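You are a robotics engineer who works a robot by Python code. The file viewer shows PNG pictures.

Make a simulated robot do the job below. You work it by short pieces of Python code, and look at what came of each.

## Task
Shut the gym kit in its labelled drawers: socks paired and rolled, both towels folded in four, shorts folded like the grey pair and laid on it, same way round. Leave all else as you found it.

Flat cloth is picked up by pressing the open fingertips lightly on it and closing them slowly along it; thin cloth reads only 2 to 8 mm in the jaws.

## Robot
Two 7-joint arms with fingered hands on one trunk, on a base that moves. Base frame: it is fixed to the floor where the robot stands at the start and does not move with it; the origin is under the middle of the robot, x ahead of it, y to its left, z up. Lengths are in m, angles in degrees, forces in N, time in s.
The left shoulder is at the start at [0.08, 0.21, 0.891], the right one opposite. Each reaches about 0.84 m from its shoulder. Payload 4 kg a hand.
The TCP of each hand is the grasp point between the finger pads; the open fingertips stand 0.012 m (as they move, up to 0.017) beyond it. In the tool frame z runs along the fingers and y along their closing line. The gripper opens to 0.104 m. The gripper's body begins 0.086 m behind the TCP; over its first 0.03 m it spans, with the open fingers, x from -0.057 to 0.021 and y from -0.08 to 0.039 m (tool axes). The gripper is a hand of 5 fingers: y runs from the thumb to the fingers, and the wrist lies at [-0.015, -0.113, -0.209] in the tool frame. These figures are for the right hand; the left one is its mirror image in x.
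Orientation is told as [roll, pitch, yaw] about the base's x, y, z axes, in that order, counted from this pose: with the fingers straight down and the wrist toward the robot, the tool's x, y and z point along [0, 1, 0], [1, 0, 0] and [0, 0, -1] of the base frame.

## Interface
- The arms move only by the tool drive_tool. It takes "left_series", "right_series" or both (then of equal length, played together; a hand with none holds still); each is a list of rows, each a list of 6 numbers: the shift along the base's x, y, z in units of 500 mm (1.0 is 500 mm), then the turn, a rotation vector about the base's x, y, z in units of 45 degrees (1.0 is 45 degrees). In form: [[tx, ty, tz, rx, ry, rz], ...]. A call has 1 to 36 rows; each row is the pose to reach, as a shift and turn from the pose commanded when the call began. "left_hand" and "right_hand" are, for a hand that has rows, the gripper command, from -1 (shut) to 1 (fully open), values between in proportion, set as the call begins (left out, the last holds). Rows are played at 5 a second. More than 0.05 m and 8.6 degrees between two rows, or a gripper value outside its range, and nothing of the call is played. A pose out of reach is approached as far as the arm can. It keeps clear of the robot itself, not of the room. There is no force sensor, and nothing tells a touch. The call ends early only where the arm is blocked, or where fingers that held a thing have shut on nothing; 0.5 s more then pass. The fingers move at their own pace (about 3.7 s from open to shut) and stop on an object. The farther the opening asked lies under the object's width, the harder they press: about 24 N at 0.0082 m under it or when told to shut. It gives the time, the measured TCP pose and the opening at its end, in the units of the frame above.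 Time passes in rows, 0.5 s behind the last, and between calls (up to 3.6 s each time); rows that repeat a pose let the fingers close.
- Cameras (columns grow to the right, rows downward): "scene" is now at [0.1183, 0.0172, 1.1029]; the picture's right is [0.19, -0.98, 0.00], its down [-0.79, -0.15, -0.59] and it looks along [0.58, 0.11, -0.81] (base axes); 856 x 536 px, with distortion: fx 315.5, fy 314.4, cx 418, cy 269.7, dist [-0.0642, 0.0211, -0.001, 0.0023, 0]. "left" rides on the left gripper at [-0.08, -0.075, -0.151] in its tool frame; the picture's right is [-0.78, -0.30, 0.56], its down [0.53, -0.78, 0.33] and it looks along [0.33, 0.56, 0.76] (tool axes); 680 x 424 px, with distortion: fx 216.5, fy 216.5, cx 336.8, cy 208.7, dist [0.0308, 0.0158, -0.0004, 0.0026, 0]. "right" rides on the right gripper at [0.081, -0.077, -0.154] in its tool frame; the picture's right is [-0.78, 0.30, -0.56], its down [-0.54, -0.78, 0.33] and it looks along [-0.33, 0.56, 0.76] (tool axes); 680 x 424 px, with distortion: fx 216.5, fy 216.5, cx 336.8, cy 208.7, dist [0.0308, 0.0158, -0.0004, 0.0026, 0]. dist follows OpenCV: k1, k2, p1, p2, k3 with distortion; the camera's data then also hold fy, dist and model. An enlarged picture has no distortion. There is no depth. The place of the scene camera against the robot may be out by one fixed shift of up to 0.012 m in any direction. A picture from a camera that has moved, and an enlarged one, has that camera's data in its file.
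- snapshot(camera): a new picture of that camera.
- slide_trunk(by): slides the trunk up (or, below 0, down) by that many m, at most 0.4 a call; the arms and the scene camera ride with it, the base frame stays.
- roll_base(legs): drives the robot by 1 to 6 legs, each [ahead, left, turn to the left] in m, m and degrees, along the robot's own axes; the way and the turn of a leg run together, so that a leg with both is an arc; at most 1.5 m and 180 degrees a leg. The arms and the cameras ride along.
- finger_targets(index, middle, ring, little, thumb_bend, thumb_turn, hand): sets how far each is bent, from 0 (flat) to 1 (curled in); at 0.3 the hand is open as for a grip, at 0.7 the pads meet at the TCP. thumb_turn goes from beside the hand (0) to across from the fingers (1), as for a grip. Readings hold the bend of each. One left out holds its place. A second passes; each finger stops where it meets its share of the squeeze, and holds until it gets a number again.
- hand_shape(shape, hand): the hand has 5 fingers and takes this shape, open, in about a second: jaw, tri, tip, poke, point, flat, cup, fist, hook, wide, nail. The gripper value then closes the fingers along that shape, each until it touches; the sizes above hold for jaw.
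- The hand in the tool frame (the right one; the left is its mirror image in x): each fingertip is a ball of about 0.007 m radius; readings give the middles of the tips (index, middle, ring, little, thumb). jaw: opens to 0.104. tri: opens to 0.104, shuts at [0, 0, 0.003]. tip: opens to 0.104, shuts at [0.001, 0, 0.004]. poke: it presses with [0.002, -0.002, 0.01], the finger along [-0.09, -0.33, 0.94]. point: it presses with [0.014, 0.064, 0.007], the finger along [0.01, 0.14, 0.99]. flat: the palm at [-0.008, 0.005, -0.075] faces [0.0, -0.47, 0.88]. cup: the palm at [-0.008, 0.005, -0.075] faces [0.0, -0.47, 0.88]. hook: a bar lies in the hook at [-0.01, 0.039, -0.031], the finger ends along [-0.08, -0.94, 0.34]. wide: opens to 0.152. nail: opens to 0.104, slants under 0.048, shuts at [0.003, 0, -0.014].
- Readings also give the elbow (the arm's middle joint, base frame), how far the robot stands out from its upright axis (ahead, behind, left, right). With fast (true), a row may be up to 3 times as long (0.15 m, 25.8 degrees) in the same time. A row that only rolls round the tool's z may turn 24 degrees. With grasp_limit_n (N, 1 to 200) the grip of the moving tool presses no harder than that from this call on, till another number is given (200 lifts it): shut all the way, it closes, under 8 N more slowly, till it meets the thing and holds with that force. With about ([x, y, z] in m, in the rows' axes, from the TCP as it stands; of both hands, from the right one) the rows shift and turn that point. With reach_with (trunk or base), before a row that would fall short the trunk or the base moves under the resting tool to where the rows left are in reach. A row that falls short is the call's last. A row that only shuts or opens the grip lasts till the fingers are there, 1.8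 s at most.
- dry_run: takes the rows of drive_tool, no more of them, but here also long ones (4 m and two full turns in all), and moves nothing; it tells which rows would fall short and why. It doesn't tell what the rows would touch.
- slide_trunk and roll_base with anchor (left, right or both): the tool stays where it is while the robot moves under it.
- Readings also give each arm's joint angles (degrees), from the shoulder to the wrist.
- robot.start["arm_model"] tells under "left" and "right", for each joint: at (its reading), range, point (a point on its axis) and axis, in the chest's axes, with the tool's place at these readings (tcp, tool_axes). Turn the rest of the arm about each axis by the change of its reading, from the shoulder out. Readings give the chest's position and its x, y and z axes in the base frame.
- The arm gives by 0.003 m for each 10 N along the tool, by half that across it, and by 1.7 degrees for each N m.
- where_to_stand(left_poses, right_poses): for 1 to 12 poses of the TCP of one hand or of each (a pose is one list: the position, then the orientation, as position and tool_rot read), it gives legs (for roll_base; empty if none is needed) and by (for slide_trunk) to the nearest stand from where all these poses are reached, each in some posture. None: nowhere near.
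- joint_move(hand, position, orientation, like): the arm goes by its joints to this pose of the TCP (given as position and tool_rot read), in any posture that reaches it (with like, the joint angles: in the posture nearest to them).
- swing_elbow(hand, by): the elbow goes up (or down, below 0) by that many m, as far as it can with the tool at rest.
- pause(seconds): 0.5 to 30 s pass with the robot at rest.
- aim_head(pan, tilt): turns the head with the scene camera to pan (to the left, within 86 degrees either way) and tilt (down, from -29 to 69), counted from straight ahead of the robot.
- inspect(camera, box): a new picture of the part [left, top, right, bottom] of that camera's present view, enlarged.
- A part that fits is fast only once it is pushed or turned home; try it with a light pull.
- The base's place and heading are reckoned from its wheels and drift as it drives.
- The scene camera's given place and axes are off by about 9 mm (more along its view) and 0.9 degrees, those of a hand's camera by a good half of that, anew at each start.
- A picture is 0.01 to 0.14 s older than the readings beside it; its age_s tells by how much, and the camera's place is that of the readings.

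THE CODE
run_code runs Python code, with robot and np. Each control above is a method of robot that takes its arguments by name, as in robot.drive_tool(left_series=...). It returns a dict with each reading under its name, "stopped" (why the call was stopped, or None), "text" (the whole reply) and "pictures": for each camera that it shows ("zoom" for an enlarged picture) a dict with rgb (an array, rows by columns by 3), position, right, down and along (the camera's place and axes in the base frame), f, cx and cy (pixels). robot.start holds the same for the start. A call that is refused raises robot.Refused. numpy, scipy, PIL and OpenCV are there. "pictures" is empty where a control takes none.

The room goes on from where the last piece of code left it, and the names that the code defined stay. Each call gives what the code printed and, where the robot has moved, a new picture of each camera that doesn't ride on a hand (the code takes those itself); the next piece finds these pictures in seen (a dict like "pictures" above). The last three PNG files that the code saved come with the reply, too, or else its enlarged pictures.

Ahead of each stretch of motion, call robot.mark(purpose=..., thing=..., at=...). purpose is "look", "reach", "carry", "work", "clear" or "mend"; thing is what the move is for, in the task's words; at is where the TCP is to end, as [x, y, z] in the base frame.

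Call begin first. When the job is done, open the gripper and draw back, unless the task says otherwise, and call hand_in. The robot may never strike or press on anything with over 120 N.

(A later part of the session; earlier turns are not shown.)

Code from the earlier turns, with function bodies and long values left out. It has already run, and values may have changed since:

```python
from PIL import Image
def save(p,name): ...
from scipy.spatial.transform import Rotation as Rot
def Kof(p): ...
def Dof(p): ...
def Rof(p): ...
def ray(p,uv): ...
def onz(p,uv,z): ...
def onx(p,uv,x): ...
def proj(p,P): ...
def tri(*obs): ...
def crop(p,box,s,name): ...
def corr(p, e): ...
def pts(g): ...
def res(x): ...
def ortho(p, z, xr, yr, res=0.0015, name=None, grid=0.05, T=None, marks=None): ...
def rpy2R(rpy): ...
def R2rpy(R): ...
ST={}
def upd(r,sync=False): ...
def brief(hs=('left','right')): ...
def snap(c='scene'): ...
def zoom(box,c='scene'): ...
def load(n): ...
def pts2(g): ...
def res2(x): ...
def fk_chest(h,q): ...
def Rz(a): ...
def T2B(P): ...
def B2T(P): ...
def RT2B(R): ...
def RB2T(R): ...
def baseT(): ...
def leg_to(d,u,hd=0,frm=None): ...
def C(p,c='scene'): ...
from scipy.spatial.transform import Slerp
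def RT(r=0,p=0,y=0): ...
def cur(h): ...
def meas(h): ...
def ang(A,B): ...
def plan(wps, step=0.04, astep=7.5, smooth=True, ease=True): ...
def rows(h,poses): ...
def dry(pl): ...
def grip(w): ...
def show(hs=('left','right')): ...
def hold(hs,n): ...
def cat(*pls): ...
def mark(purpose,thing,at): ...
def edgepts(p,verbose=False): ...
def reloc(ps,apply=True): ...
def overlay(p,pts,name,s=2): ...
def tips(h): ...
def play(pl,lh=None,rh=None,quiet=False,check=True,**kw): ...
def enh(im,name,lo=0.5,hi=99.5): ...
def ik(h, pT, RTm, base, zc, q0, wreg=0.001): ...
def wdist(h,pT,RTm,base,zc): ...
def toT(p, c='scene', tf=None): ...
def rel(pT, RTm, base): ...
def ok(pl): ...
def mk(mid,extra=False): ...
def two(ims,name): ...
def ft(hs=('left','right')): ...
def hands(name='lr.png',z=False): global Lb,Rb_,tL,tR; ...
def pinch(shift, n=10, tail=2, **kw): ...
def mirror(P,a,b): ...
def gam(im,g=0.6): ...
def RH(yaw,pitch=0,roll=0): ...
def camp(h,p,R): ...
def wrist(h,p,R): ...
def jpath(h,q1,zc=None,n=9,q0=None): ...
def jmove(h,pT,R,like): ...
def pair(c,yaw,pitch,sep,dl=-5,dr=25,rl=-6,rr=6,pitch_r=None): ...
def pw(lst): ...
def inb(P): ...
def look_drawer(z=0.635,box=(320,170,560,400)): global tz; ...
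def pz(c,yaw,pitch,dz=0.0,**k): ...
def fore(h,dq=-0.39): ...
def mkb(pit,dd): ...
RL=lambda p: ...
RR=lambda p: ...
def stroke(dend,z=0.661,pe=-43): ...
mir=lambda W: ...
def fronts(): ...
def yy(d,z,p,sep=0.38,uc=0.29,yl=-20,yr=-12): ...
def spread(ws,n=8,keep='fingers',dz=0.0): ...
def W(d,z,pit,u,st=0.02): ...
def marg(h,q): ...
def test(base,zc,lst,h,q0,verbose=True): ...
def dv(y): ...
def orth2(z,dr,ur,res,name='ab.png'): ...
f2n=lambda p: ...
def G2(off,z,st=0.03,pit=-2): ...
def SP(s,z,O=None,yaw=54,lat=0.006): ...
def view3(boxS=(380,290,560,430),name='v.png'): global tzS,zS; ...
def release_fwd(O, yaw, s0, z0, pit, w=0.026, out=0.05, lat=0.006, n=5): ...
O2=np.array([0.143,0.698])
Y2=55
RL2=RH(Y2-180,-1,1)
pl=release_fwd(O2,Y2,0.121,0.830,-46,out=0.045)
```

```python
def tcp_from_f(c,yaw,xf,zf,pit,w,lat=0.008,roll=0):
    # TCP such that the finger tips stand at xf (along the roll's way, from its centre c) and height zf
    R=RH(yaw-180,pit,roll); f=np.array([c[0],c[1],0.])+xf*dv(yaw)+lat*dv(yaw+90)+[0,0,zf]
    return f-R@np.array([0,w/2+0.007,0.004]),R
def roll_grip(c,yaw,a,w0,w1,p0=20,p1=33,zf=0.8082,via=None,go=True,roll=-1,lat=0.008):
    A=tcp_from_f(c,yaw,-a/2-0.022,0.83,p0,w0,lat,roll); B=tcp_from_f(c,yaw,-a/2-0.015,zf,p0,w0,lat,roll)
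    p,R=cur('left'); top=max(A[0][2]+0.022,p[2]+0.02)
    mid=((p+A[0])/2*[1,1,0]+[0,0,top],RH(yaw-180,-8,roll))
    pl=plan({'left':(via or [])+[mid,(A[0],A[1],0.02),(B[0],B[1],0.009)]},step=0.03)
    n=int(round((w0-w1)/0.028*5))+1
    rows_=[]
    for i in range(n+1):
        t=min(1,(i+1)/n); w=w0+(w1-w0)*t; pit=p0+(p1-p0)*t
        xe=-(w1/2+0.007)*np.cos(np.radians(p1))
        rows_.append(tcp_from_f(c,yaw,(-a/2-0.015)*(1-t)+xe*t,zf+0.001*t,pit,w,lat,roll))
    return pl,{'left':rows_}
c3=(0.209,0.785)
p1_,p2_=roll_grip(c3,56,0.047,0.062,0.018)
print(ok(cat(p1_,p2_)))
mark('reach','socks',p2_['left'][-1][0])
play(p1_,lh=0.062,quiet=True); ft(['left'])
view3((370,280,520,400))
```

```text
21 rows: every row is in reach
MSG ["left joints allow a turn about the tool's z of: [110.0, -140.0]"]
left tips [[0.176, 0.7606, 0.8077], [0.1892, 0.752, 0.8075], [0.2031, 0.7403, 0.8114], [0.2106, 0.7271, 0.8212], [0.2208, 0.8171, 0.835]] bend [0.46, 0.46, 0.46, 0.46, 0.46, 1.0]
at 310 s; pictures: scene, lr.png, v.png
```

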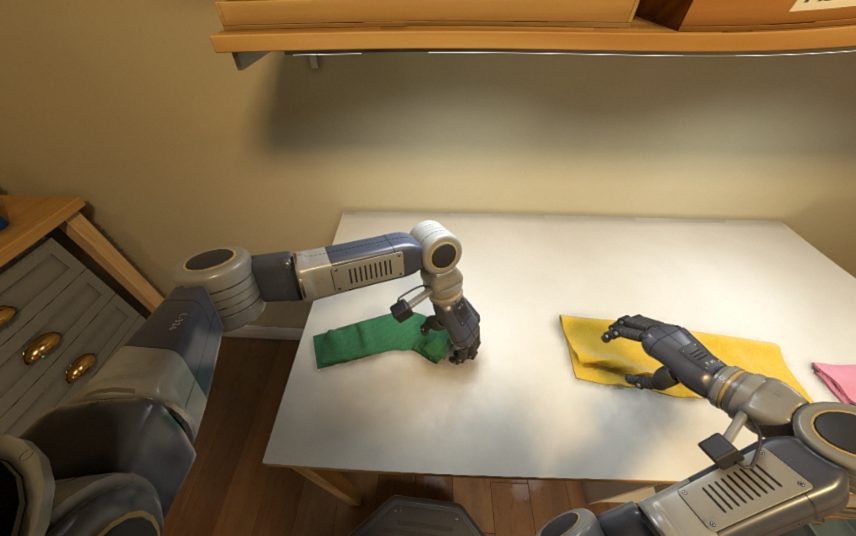

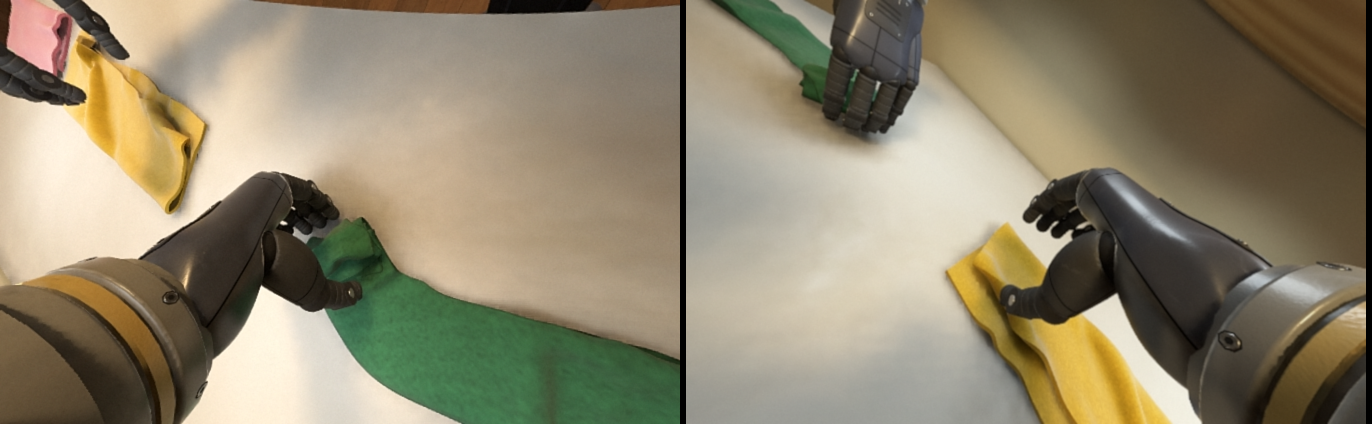

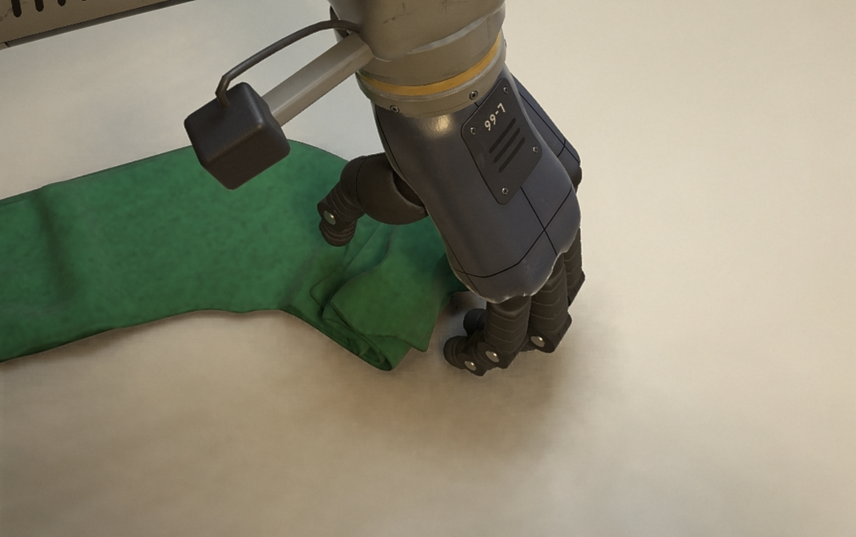

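```python
def roll_close(c,yaw,a,w0,w1,zt0,zt1,zf=0.8082,roll=-1,lat=0.008,xc=0.0):
    n=int(round((w0-w1)/0.028*5))+1; rows_=[]
    for i in range(n+1):
        t=min(1,(i+1)/n); w=w0+(w1-w0)*t; zt=zt0+(zt1-zt0)*min(1,t/0.4); pit=np.degrees(np.arcsin((zt-zf)/(w+0.014)))
        pe=np.arcsin((zt1-zf)/(w1+0.014)); xe=xc-(w1/2+0.007)*np.cos(pe)
        rows_.append(tcp_from_f(c,yaw,(-a/2-0.015)*(1-t)+xe*t,zf,pit,w,lat,roll))
    return {'left':rows_}
p2_=roll_close(c3,56,0.047,0.062,0.016,0.834,0.8225,xc=0.002)
play(p2_,lh=0.016); ft(['left']); Image.fromarray(zoom([370,280,520,400])['rgb']).save('v0.png')
p,R=cur('left')
mark('work','socks',[0.222,0.83,0.835])
pl=plan({'left':[(p+0.016*dv(60)+[0,0,0.008],RH(64-180,-10,-1),0.01),(p+0.042*dv(67)+[0,0,0.016],RH(76-180,-52,0),0.01)]})
print(ok(pl)); play(pl); ft(['left'])
view3((360,270,510,390))
```

```text
MSG ["left joints allow a turn about the tool's z of: [110.0, -130.0]"]
left t 312.1 T [0.2021 0.7892 0.8184] [  -1.4   28.4 -124.2] err mm [-0.4 -0.3 -0.5] w 0.01 q [8.5, 74.6, -93.2, 72.9, 83.8, -78.5, -55.2] elbowT [0.13  1.065 1.091] chest z 1.17
left tips [[0.1929, 0.7862, 0.8097], [0.2078, 0.7775, 0.81], [0.2219, 0.7699, 0.8155], [0.2315, 0.7552, 0.8244], [0.208, 0.8005, 0.8226]] bend [0.67, 0.68, 0.7, 0.7, 0.65, 1.0]
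13 rows: every row is in reach
MSG ["left joints allow a turn about the tool's z of: [70.0, -260.0]"]
left t 315.4 T [0.2188 0.8283 0.8341] [   0.   -52.2 -103.9] err mm [-0.1  0.1 -0.8] w 0.0097 q [33.0, 42.7, -63.2, 46.6, 128.2, -90.2, -106.5] elbowT [0.007 1.133 0.944] chest z 1.1701
left tips [[0.2109, 0.8204, 0.8393], [0.2277, 0.8167, 0.8393], [0.2445, 0.8187, 0.8388], [0.2619, 0.8227, 0.8472], [0.2204, 0.8346, 0.8224]] bend [0.67, 0.68, 0.7, 0.7, 0.65, 1.0]
at 315 s; pictures: scene, v0.png, lr.png, v.png
```

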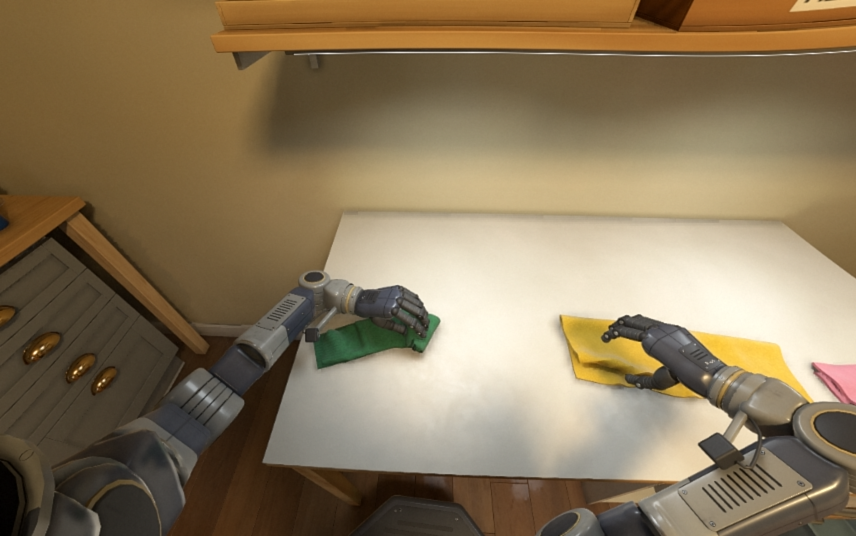

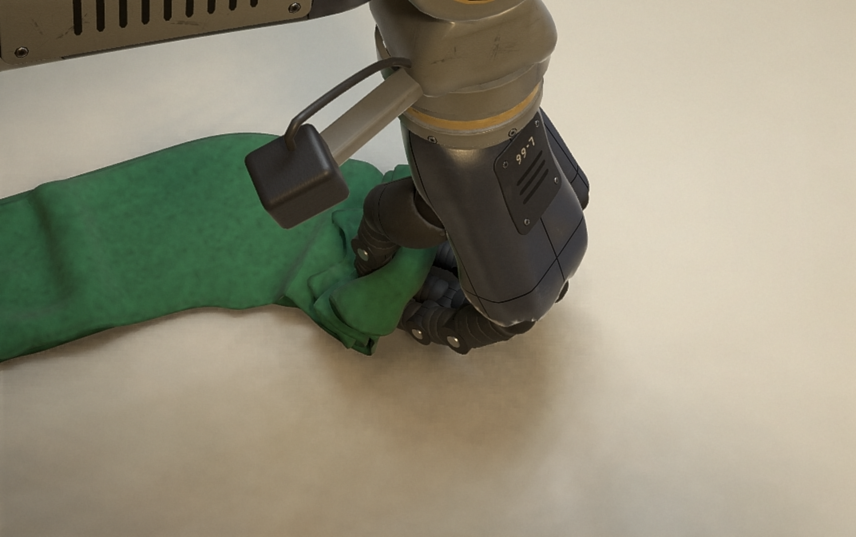

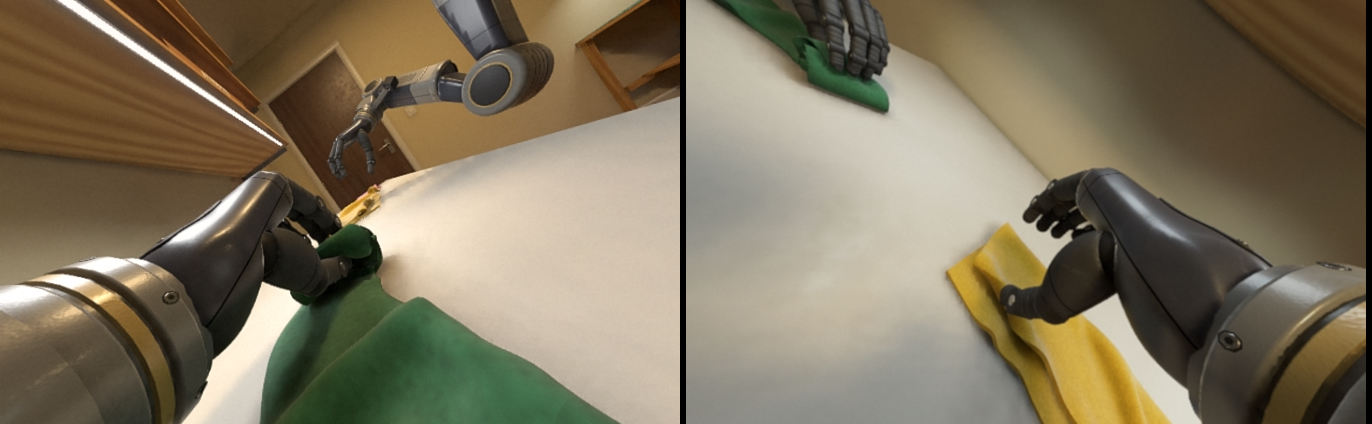

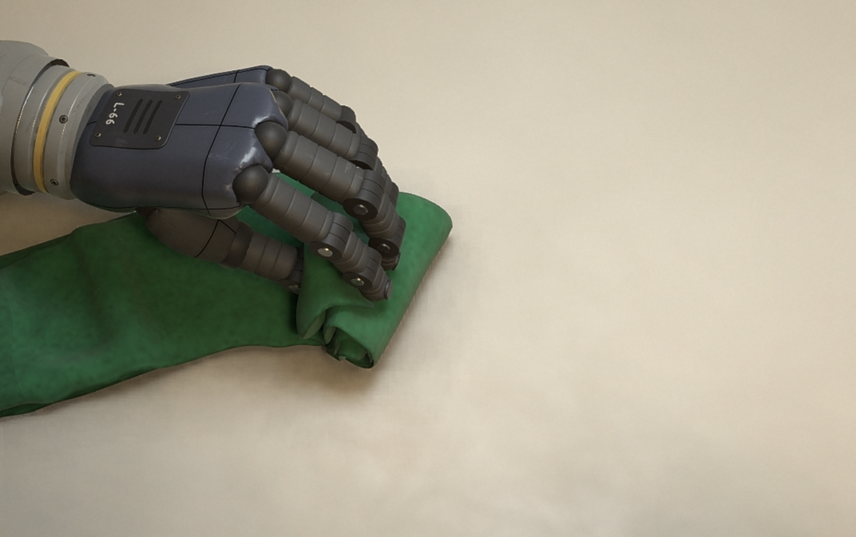

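```python
def release2(yaw,adv=0.01,w_from=0.01,w=0.034,out=0.045,dz=-0.003,pit=None,n=5,roll=0):
    p,R=cur('left'); R1=RH(yaw-180,pit,roll); rows_=[]; sl=Slerp([0,1],Rot.from_matrix([R,R1]))
    p1=p+adv*dv(yaw)+[0,0,dz]+R1[:,1]*(w-w_from)/2*0.9
    for i in range(n): rows_.append((p+(p1-p)*(i+1)/n,sl((i+1)/n).as_matrix()))
    for i in range(4): rows_.append((p1+dv(yaw)*out*(i+1)/4+[0,0,0.001*i],RH(yaw-180,pit+3*(i+1),roll)))
    return {'left':rows_}
pl=release2(84,adv=0.012,pit=-52); play(pl,lh=0.034,quiet=True); ft(['left'])
view3((330,270,480,390))
ortho(tzS,0.81,(0.12,0.32),(0.76,1.06),0.0003,'o.png',grid=0.02);
```

```text
MSG ["left joints allow a turn about the tool's z of: [90.0, -230.0]"]
left tips [[0.2152, 0.8584, 0.8564], [0.2326, 0.8562, 0.855], [0.2497, 0.8573, 0.859], [0.2639, 0.8612, 0.8702], [0.2265, 0.8954, 0.8249]] bend [0.57, 0.57, 0.57, 0.57, 0.57, 1.0]
at 318 s; pictures: scene, lr.png, v.png, o.png
```

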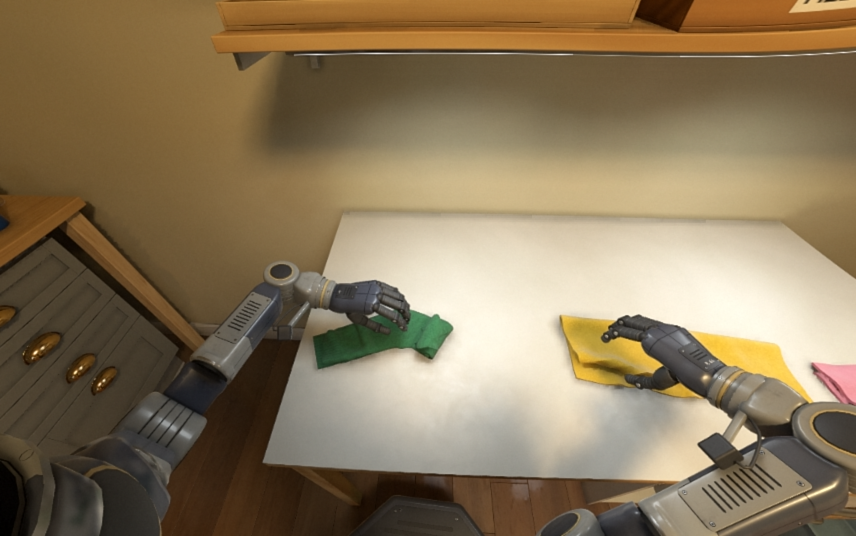

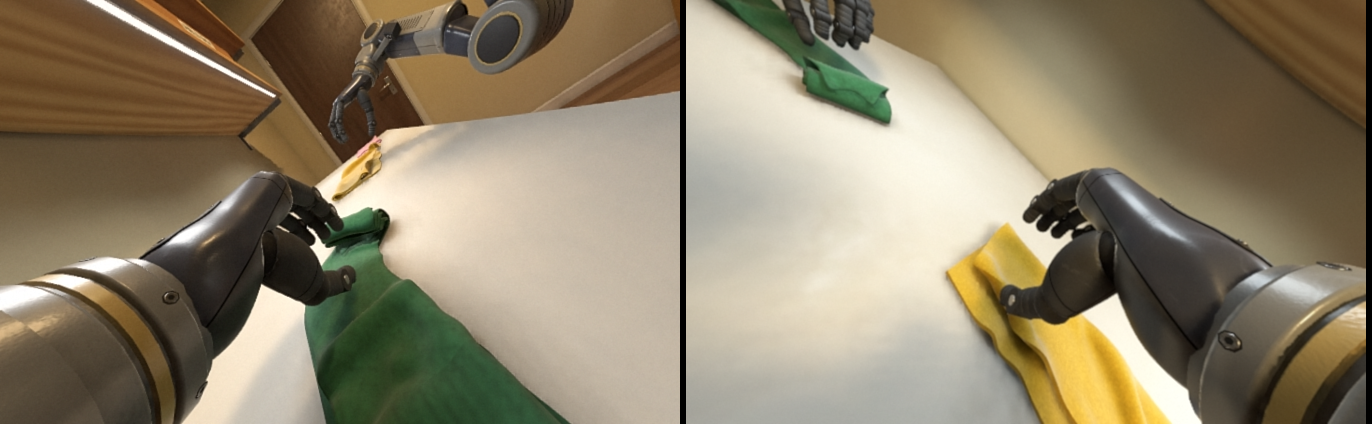

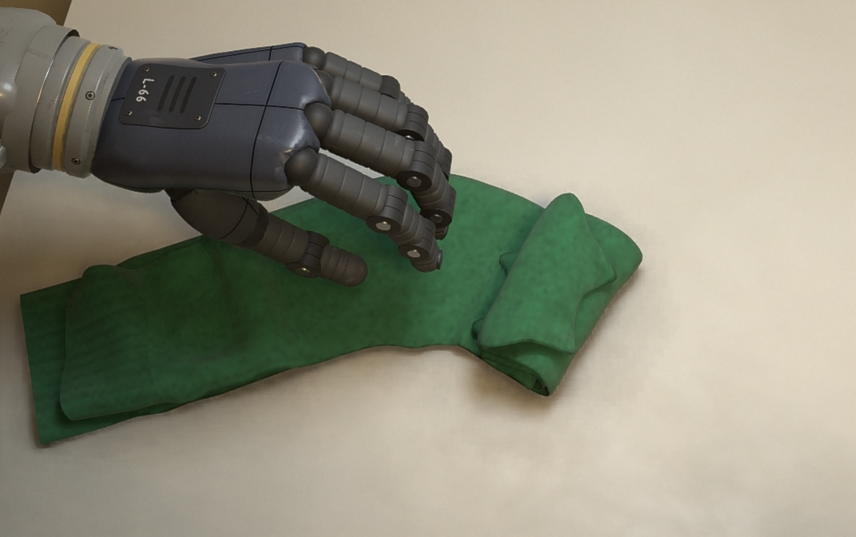

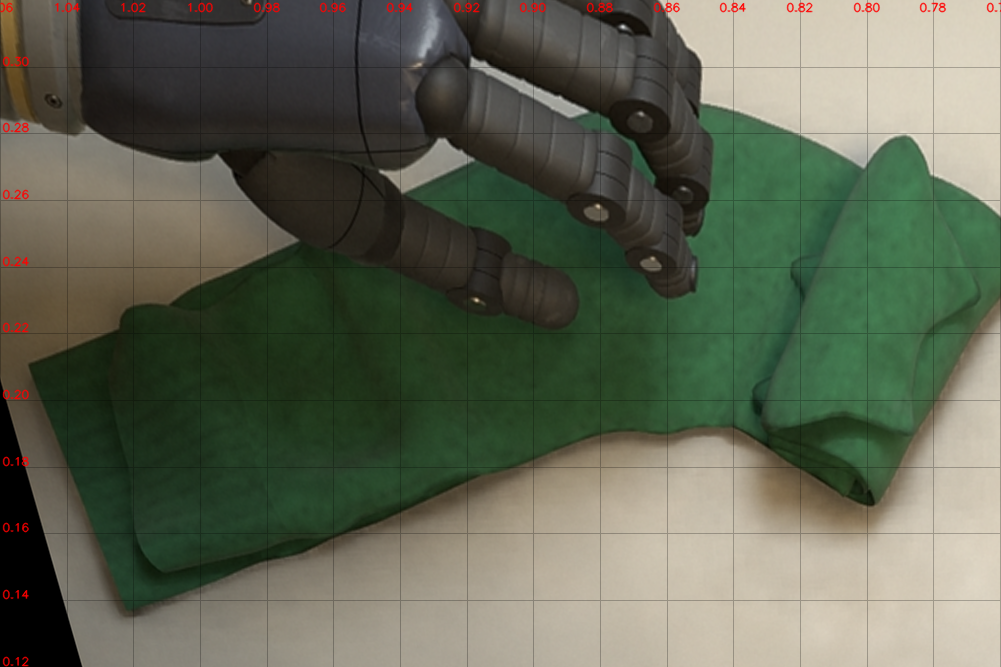

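```python
def tips_pose(c,yaw,xf,zf,xt,zt,lat=0.005,roll=-1):
    gap=np.hypot(xt-xf,zt-zf); pit=np.degrees(np.arctan2(zt-zf,xt-xf)); w=gap-0.014
    return tcp_from_f(c,yaw,xf,zf,pit,w,lat,roll),w
def tips_rows(c,keys,n,**k):
    # keys: list of (t,yaw,xf,zf,xt,zt); the gap is assumed to change evenly
    K=np.array(keys,float); out=[]
    for i in range(n):
        t=(i+1)/n; v=[np.interp(t,K[:,0],K[:,j]) for j in range(1,6)]; out.append(tips_pose(c,*v,**k)[0])
    return out
def approach(c,yaw,xf,zf,xt,zt,**k):
    (B,w)=tips_pose(c,yaw,xf,zf,xt,zt,**k); A=(B[0]-0.008*dv(yaw)+[0,0,0.02],B[1])
    p,R=cur('left'); top=max(A[0][2]+0.018,p[2]+0.018)
    mid=((p+A[0])/2*[1,1,0]+[0,0,top],RH(yaw-180,0,-1))
    return plan({'left':[mid,(A[0],A[1],0.02),(B[0],B[1],0.009)]},step=0.03),w
c4=(0.217,0.797)
pa,w0=approach(c4,62,-0.037,0.8082,0.012,0.840)
pc={'left':tips_rows(c4,[(0,62,-0.037,0.8082,0.012,0.840),(0.3,62,-0.032,0.8082,0.011,0.827),(1,62,-0.008,0.8085,0.009,0.826)],7)}
pc['left'].append(pc['left'][-1])
print(w0,ok(cat(pa,pc)),[round(ang(a[1],b[1]),1) for a,b in zip(pc['left'][:-1],pc['left'][1:])])
mark('reach','socks',pc['left'][-1][0])
play(pa,lh=w0,quiet=True); ft(['left'])
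play(pc,lh=0.012); ft(['left']); view3((360,270,510,390))
```

```text
0.044414381790788444 22 rows: every row is in reach [np.float64(4.9), np.float64(1.7), np.float64(3.2), np.float64(4.1), np.float64(5.4), np.float64(7.3), np.float64(0.0)]
MSG ["left joints allow a turn about the tool's z of: [80.0, -210.0]"]
left tips [[0.1897, 0.7692, 0.8076], [0.2048, 0.7622, 0.808], [0.2196, 0.7511, 0.8102], [0.2283, 0.7381, 0.8195], [0.2183, 0.8105, 0.8406]] bend [0.53, 0.53, 0.53, 0.53, 0.53, 1.0]
MSG ["left joints allow a turn about the tool's z of: [70.0, -170.0]"]
left t 323.0 T [0.2107 0.7958 0.821 ] [  -1.    45.8 -118. ] err mm [-0.8 -1.5  1. ] w 0.0059 q [-1.3, 78.0, -98.8, 68.7, 76.4, -84.6, -40.9] elbowT [0.138 1.015 1.111] chest z 1.1699
left tips [[0.2034, 0.7959, 0.8128], [0.2182, 0.7876, 0.8124], [0.2341, 0.7806, 0.8175], [0.2427, 0.7639, 0.8247], [0.2157, 0.8059, 0.8286]] bend [0.69, 0.69, 0.71, 0.71, 0.66, 1.0]
at 323 s; pictures: scene, lr.png, v.png
```

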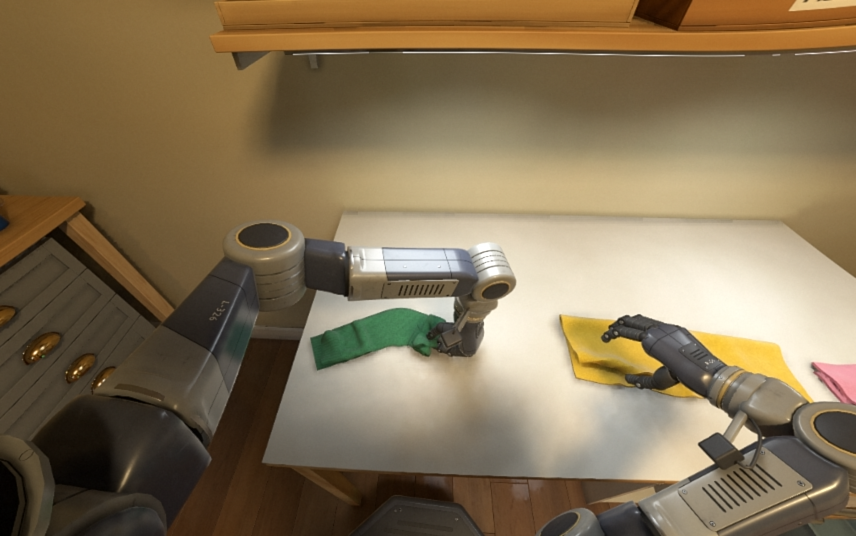

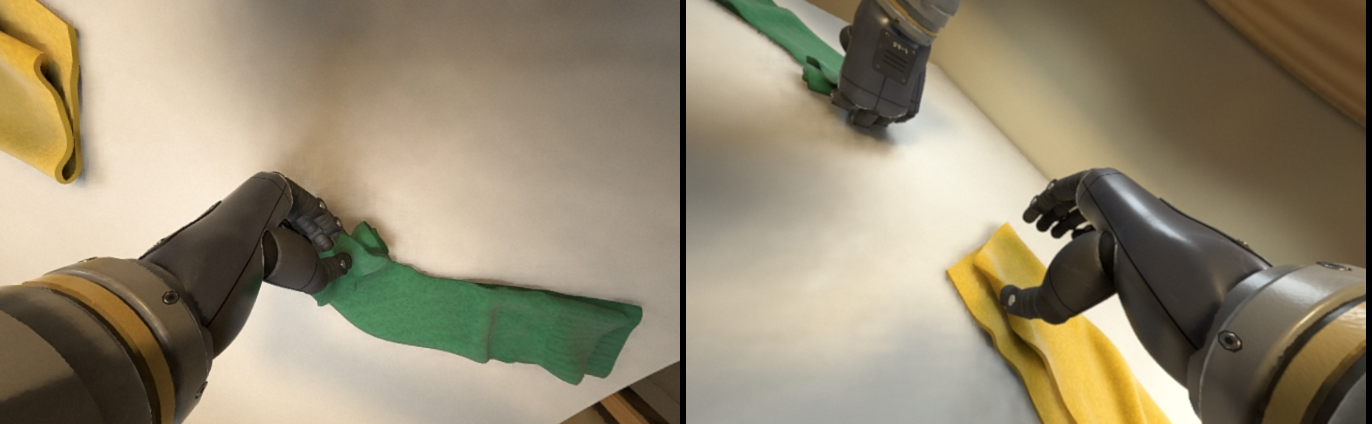

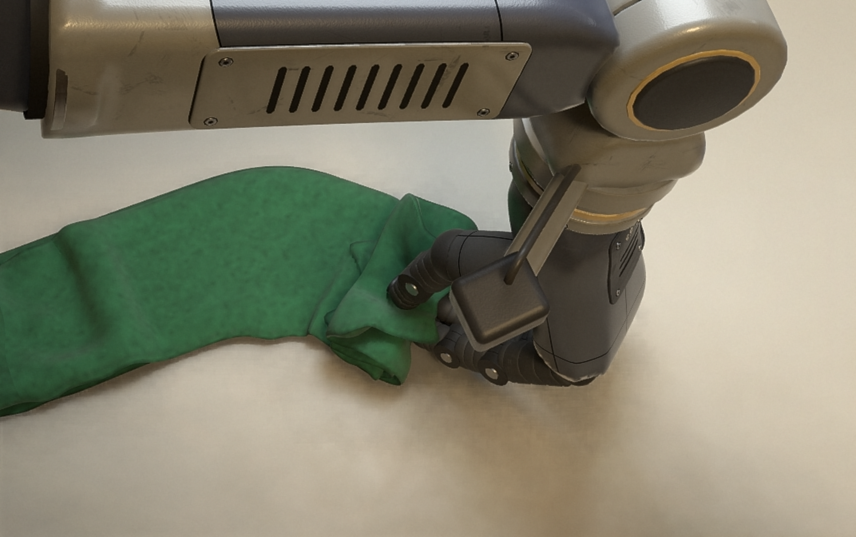

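```python
p,R=cur('left')
mark('work','socks',p+0.068*dv(72)+[0,0,0.018])
pl=plan({'left':[(p+0.022*dv(65)+[0,0,0.018],RH(70-180,2,-1),0.01),(p+0.068*dv(72)+[0,0,0.018],RH(86-180,-50,0),0.01)]})
print(ok(pl)); play(pl); ft(['left'])
view3((345,270,495,390)); two([zoom([290,190,430,300],'left')['rgb'][:423],zoom([80,10,220,120],'right')['rgb'][:423]],'lr.png')
```

```text
15 rows: every row is in reach
MSG ["left joints allow a turn about the tool's z of: [80.0, -250.0]"]
left t 326.4 T [0.2319 0.8625 0.8378] [  0.  -50.  -93.8] err mm [-0.6  0.6 -0.2] w 0.004 q [45.0, 39.6, -66.0, 56.3, 124.9, -83.5, -102.1] elbowT [-0.029  1.157  0.934] chest z 1.1704
left tips [[0.2251, 0.8551, 0.8406], [0.2428, 0.853, 0.842], [0.26, 0.8589, 0.8394], [0.2747, 0.8665, 0.8479], [0.2322, 0.8682, 0.8277]] bend [0.69, 0.68, 0.71, 0.71, 0.67, 1.0]
at 326 s; pictures: scene, v.png, lr.png
```

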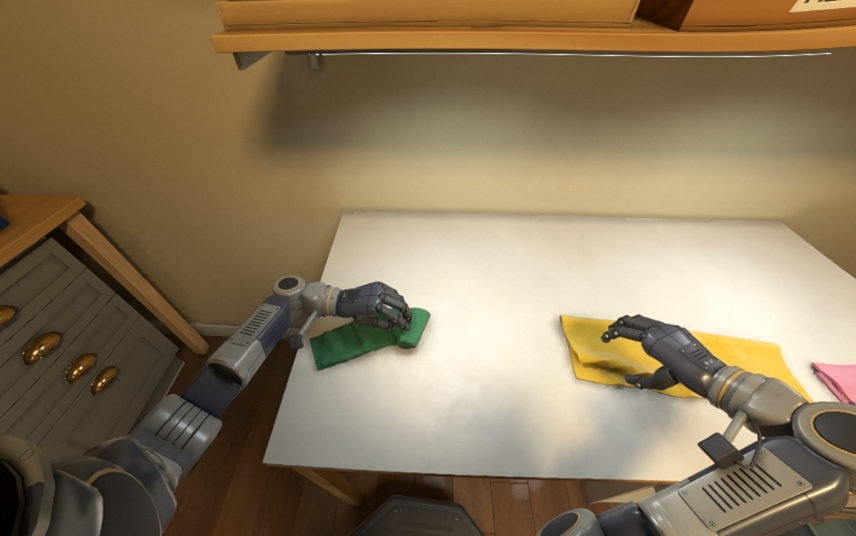

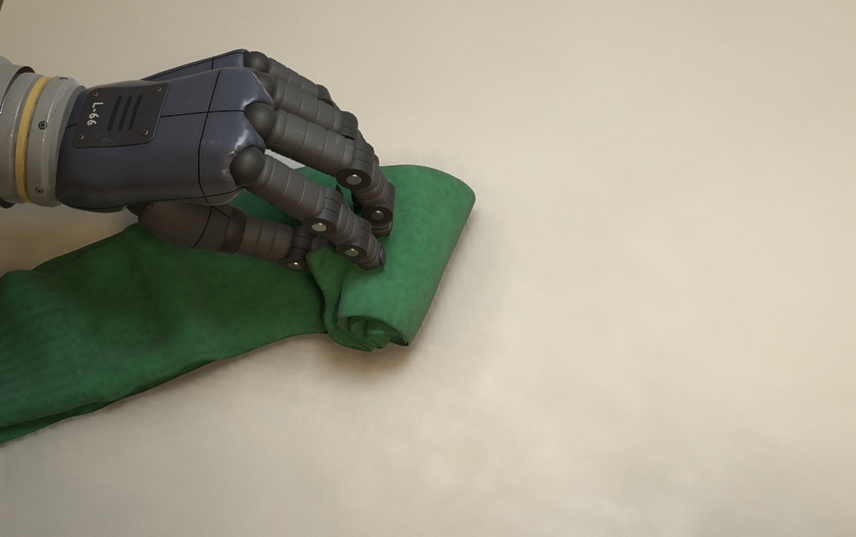

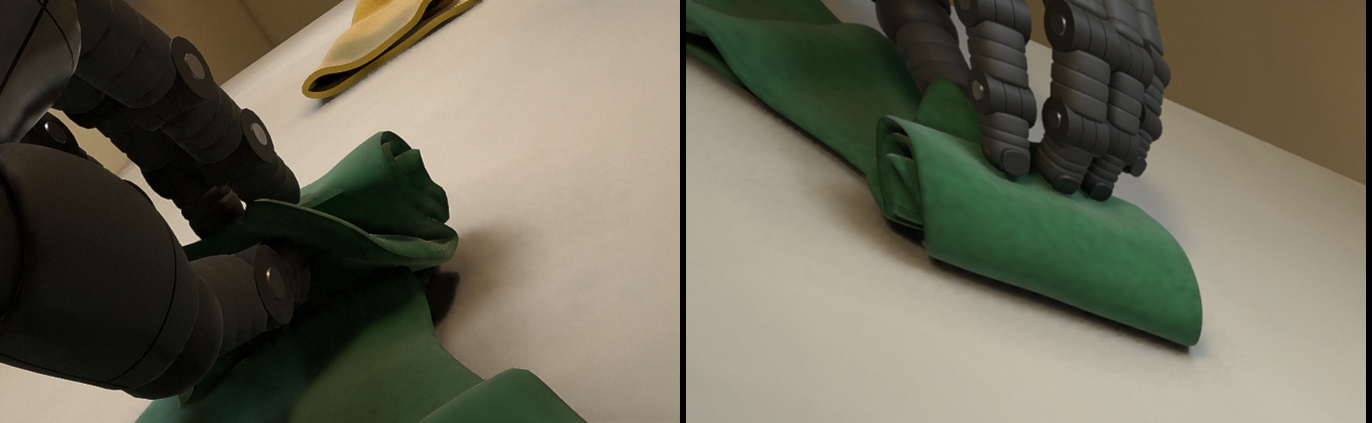

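```python
p,R=cur('left'); c_=p[:2]
rows_=tips_rows(c_,[(0,86,-0.0075,0.841,0.006,0.8265),(0.4,90,0.003,0.837,0.031,0.819),(1,95,0.014,0.832,0.068,0.819)],8,lat=0.0,roll=0)
q,Rq=rows_[-1]; rows_+= [(q+0.003*dv(95)+[0,0,0.008],Rq),(q+0.004*dv(95)+[0,0,0.02],Rq)]
pl={'left':rows_}; print(ok(pl)); play(pl,lh=0.043,quiet=True); ft(['left'])
view3((315,270,465,390))
ortho(tzS,0.81,(0.12,0.32),(0.78,1.08),0.0003,'o.png',grid=0.02);
```

```text
10 rows: every row is in reach
Traceback (most recent call last):
  File "code150", line 4, in <module>
    pl={'left':rows_}; print(ok(pl)); play(pl,lh=0.043,quiet=True); ft(['left'])
                                      ~~~~^^^^^^^^^^^^^^^^^^^^^^^^
  File "code20", line 12, in play
    r=upd(robot.drive_tool(**args,**kw)); LAST.update(r.get('pictures',{})); LAST['text']=r['text']
          ~~~~~~~~~~~~~~~~^^^^^^^^^^^^^
Refused: row 1 steps farther than a row can; nothing moved
at 326 s; pictures: scene
```

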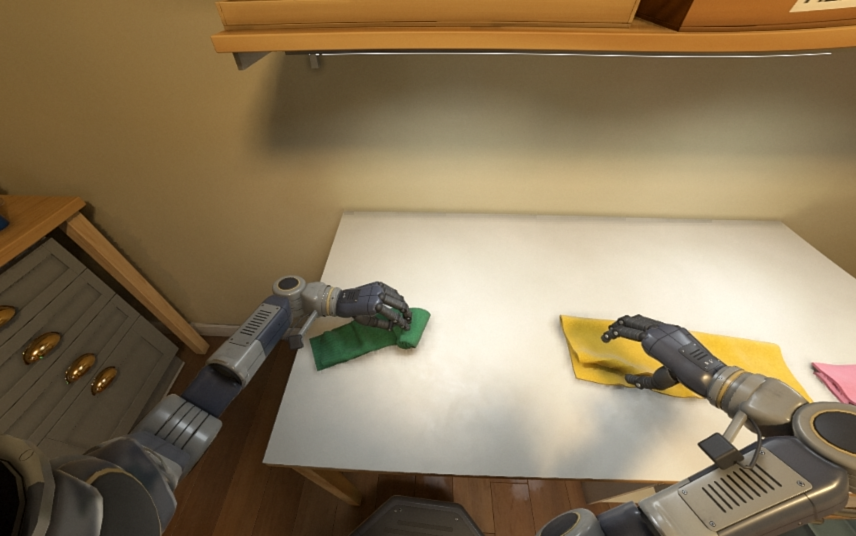

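```python
def rake_rows(yaw0,yaw1,pit0,pit1,w0,w1,adv,zf1,n=None,lift=0.02,roll=0):
    p,R=cur('left'); f0=p+R@np.array([0,w0/2+0.007,0.004]); n=n or int(round((w1-w0)/0.028*5))+1; out=[]
    for i in range(n):
        t=(i+1)/n; yaw=yaw0+(yaw1-yaw0)*t; R_=RH(yaw-180,pit0+(pit1-pit0)*t,roll); w=w0+(w1-w0)*t
        f=f0+adv*t*dv((yaw0+yaw)/2); f[2]=f0[2]+(zf1-f0[2])*t
        out.append((f-R_@np.array([0,w/2+0.007,0.004]),R_))
    th=[(q+R_@np.array([0,-((w0+(w1-w0)*(i+1)/n)/2+0.007),0.003]))[2] for i,(q,R_) in enumerate(out)]
    print('finger z0',round(f0[2],4),'thumb z',np.round(th,4))
    q,Rq=out[-1]
    if lift: out+=[(q+0.003*dv(yaw1)+[0,0,0.4*lift],Rq),(q+0.004*dv(yaw1)+[0,0,lift],Rq)]
    return {'left':out}
pl=rake_rows(86,95,-50,-15,0.004,0.043,0.021,0.832); print(ok(pl)); play(pl,lh=0.043,quiet=True); ft(['left'])
view3((315,270,465,390))
ortho(tzS,0.81,(0.12,0.32),(0.78,1.08),0.0003,'o.png',grid=0.02);
```

```text
finger z0 0.8424 thumb z [0.8254 0.8222 0.8197 0.8179 0.8168 0.8165 0.8169 0.8182]
10 rows: every row is in reach
MSG ["left joints allow a turn about the tool's z of: [130.0, -140.0]"]
left tips [[0.2247, 0.8787, 0.8512], [0.2417, 0.8805, 0.8522], [0.2587, 0.8819, 0.8555], [0.2739, 0.8844, 0.8678], [0.2264, 0.934, 0.8379]] bend [0.53, 0.54, 0.54, 0.54, 0.54, 1.0]
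at 329 s; pictures: scene, lr.png, v.png, o.png
```

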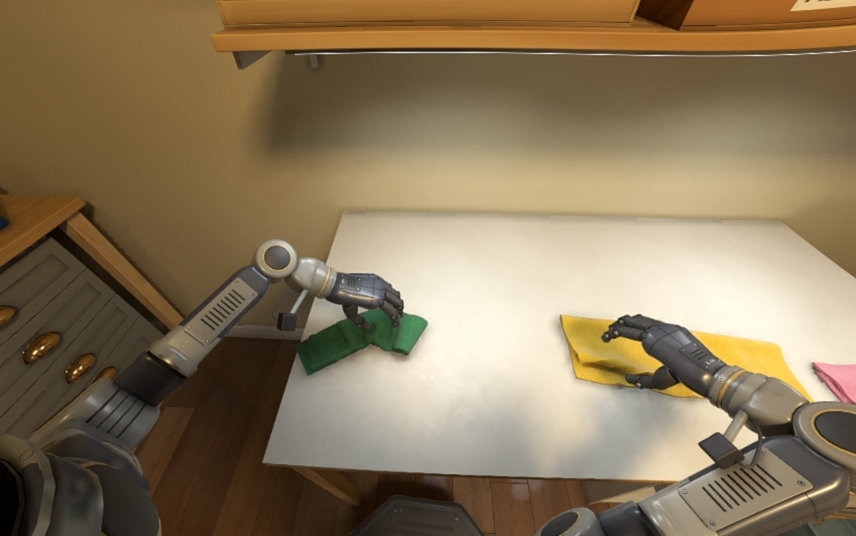

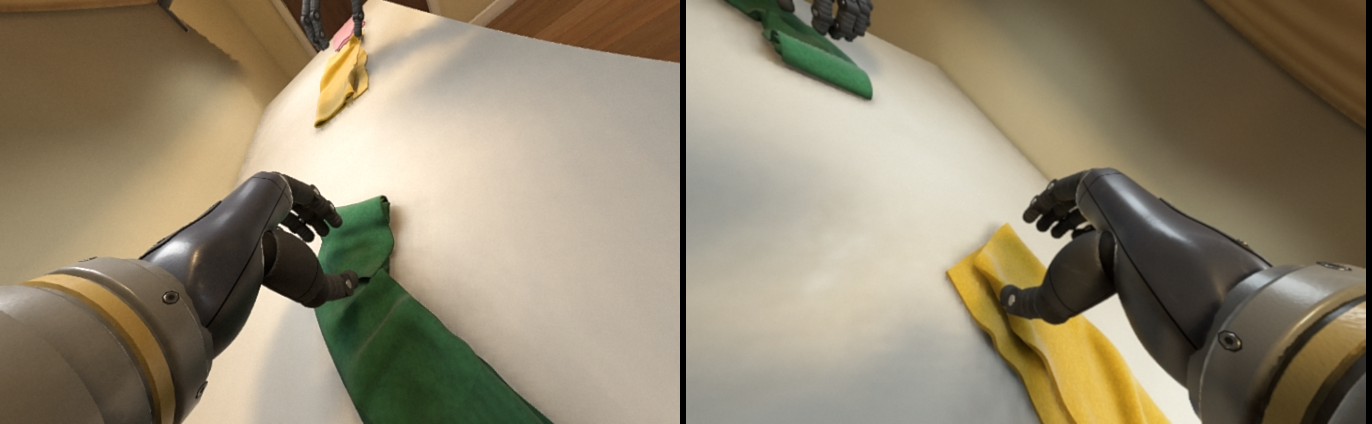

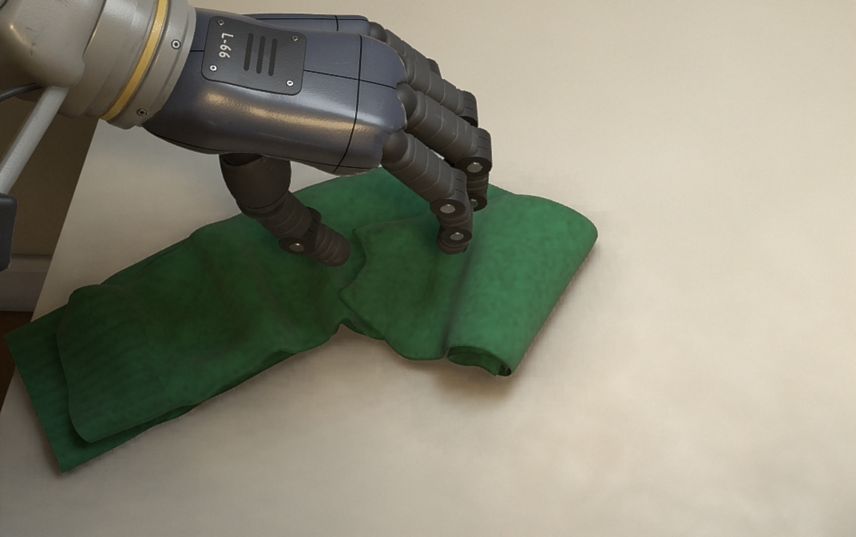

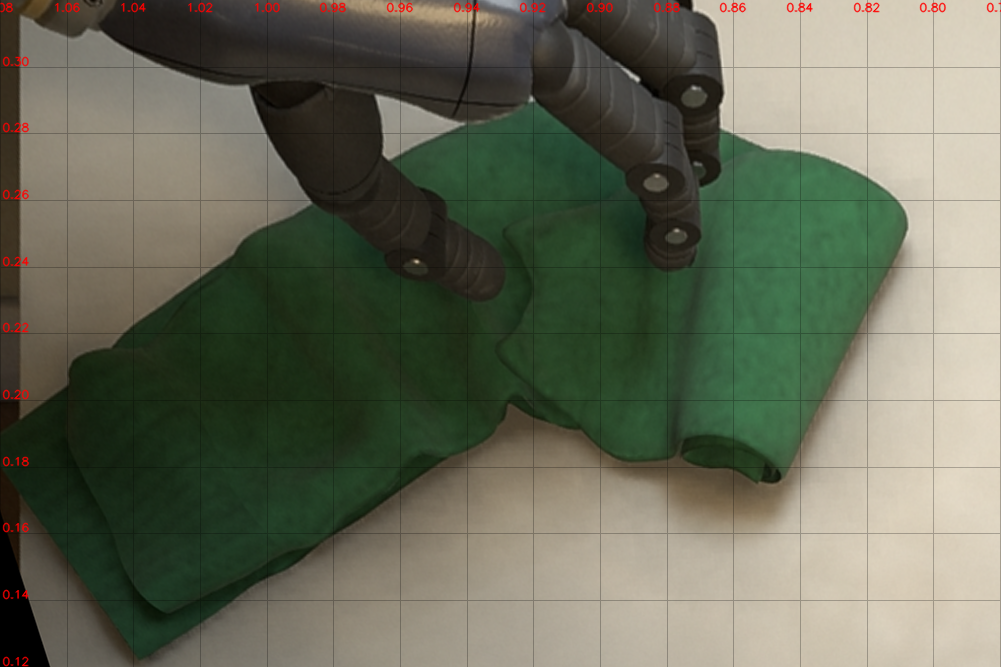

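```python
c5=(0.224,0.849)
pa,w0=approach(c5,70,-0.039,0.8082,0.008,0.836)
pc={'left':tips_rows(c5,[(0,70,-0.039,0.8082,0.008,0.836),(0.3,70,-0.034,0.8082,0.007,0.823),(1,70,-0.011,0.809,0.005,0.823)],8)}
pc['left'].append(pc['left'][-1])
print(w0,ok(cat(pa,pc)),[round(float(ang(a[1],b[1])),1) for a,b in zip([pa['left'][-1]]+pc['left'][:-1],pc['left'])])
mark('reach','socks',pc['left'][-1][0])
play(pa,lh=w0,quiet=True); ft(['left']); Image.fromarray(zoom([335,270,485,390])['rgb']).save('v0.png')
play(pc,lh=0.008); ft(['left']); view3((335,270,485,390))
```

```text
0.04060622675116819 21 rows: every row is in reach [3.9, 4.7, 1.0, 2.3, 2.9, 3.7, 4.8, 6.5, 0.0]
MSG ["left joints allow a turn about the tool's z of: [110.0, -120.0]"]
left tips [[0.199, 0.8166, 0.8065], [0.2159, 0.8101, 0.8081], [0.2315, 0.8021, 0.8105], [0.2427, 0.7895, 0.8189], [0.2217, 0.8584, 0.8372]] bend [0.54, 0.55, 0.54, 0.54, 0.54, 1.0]
MSG ["left joints allow a turn about the tool's z of: [80.0, -180.0]"]
left t 334.2 T [0.2167 0.8452 0.8194] [  -1.4   41.2 -110.2] err mm [-0.7 -0.1  0.4] w 0.0023 q [10.4, 76.1, -96.5, 74.5, 76.2, -84.0, -39.3] elbowT [0.131 1.075 1.1  ] chest z 1.1695
left tips [[0.2107, 0.8456, 0.8109], [0.226, 0.8377, 0.8114], [0.2425, 0.835, 0.817], [0.2538, 0.8209, 0.8245], [0.2216, 0.8565, 0.8258]] bend [0.69, 0.69, 0.71, 0.71, 0.68, 1.0]
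at 334 s; pictures: scene, v0.png, lr.png, v.png
```

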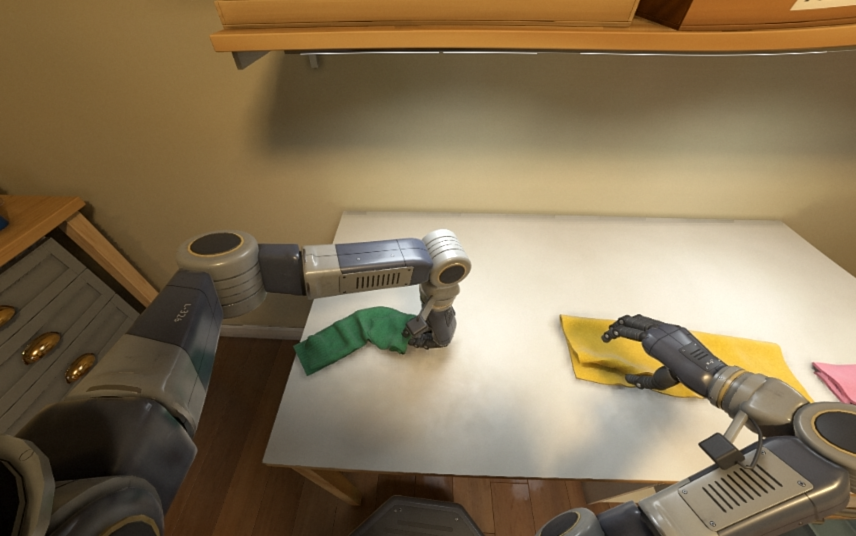

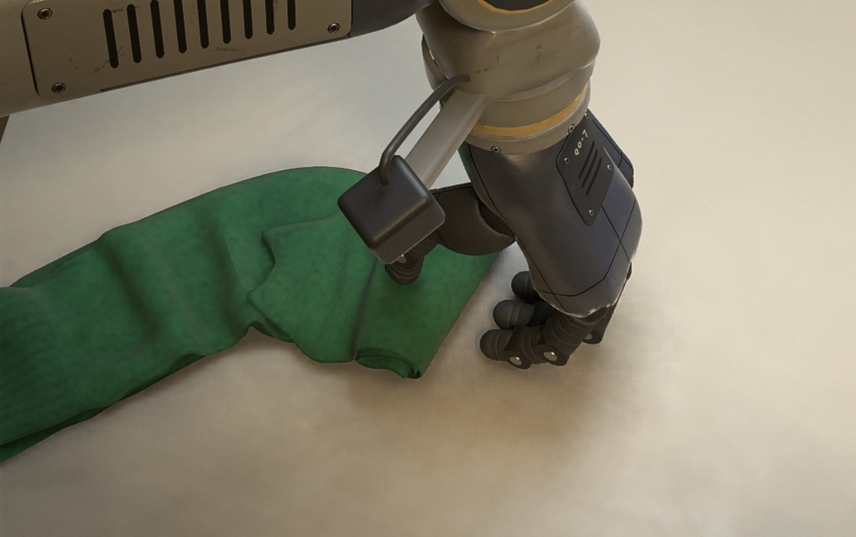

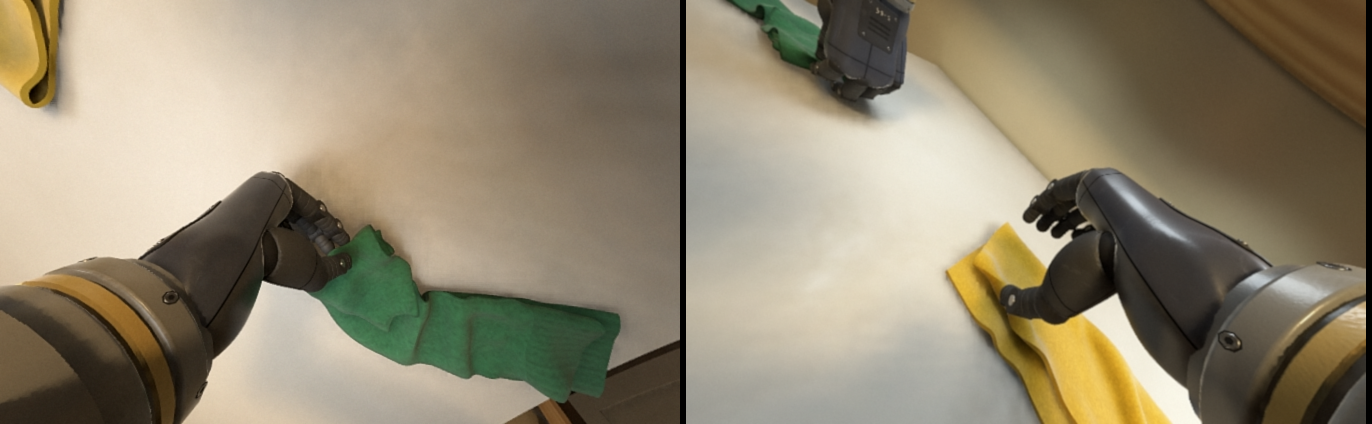

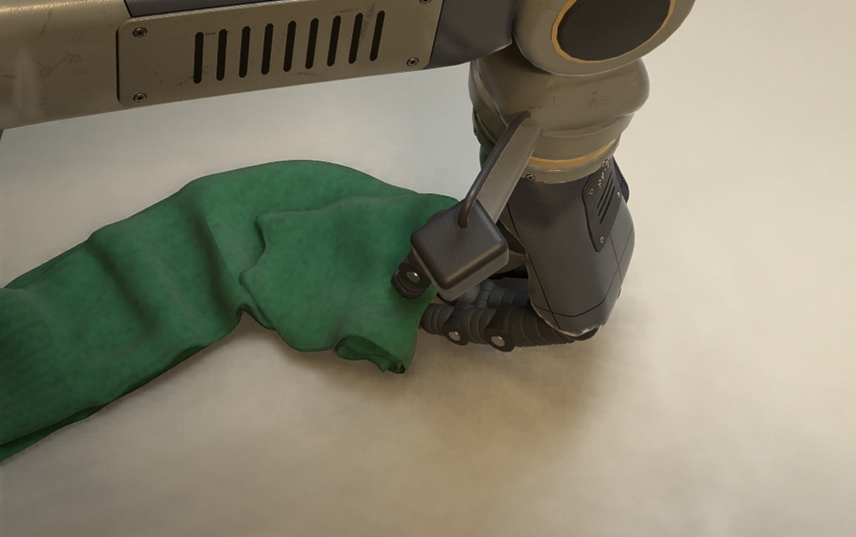

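```python
p,R=cur('left')
pb=p+np.array([0.0,-0.065,0.005])
mark('work','socks',pb+0.08*dv(88)+[0,0,0.014])
play(plan({'left':[(pb,RH(72-180,33,-1),0.015)]}),quiet=True)
view3((335,270,485,390)); print(ST['left_gripper_width'])
ortho(tzS,0.806,(0.10,0.32),(0.74,1.08),0.0004,'o.png',grid=0.02);
```

```text
MSG ["left joints allow a turn about the tool's z of: [60.0, -180.0]"]
0.002
at 336 s; pictures: scene, lr.png, v.png, o.png
```

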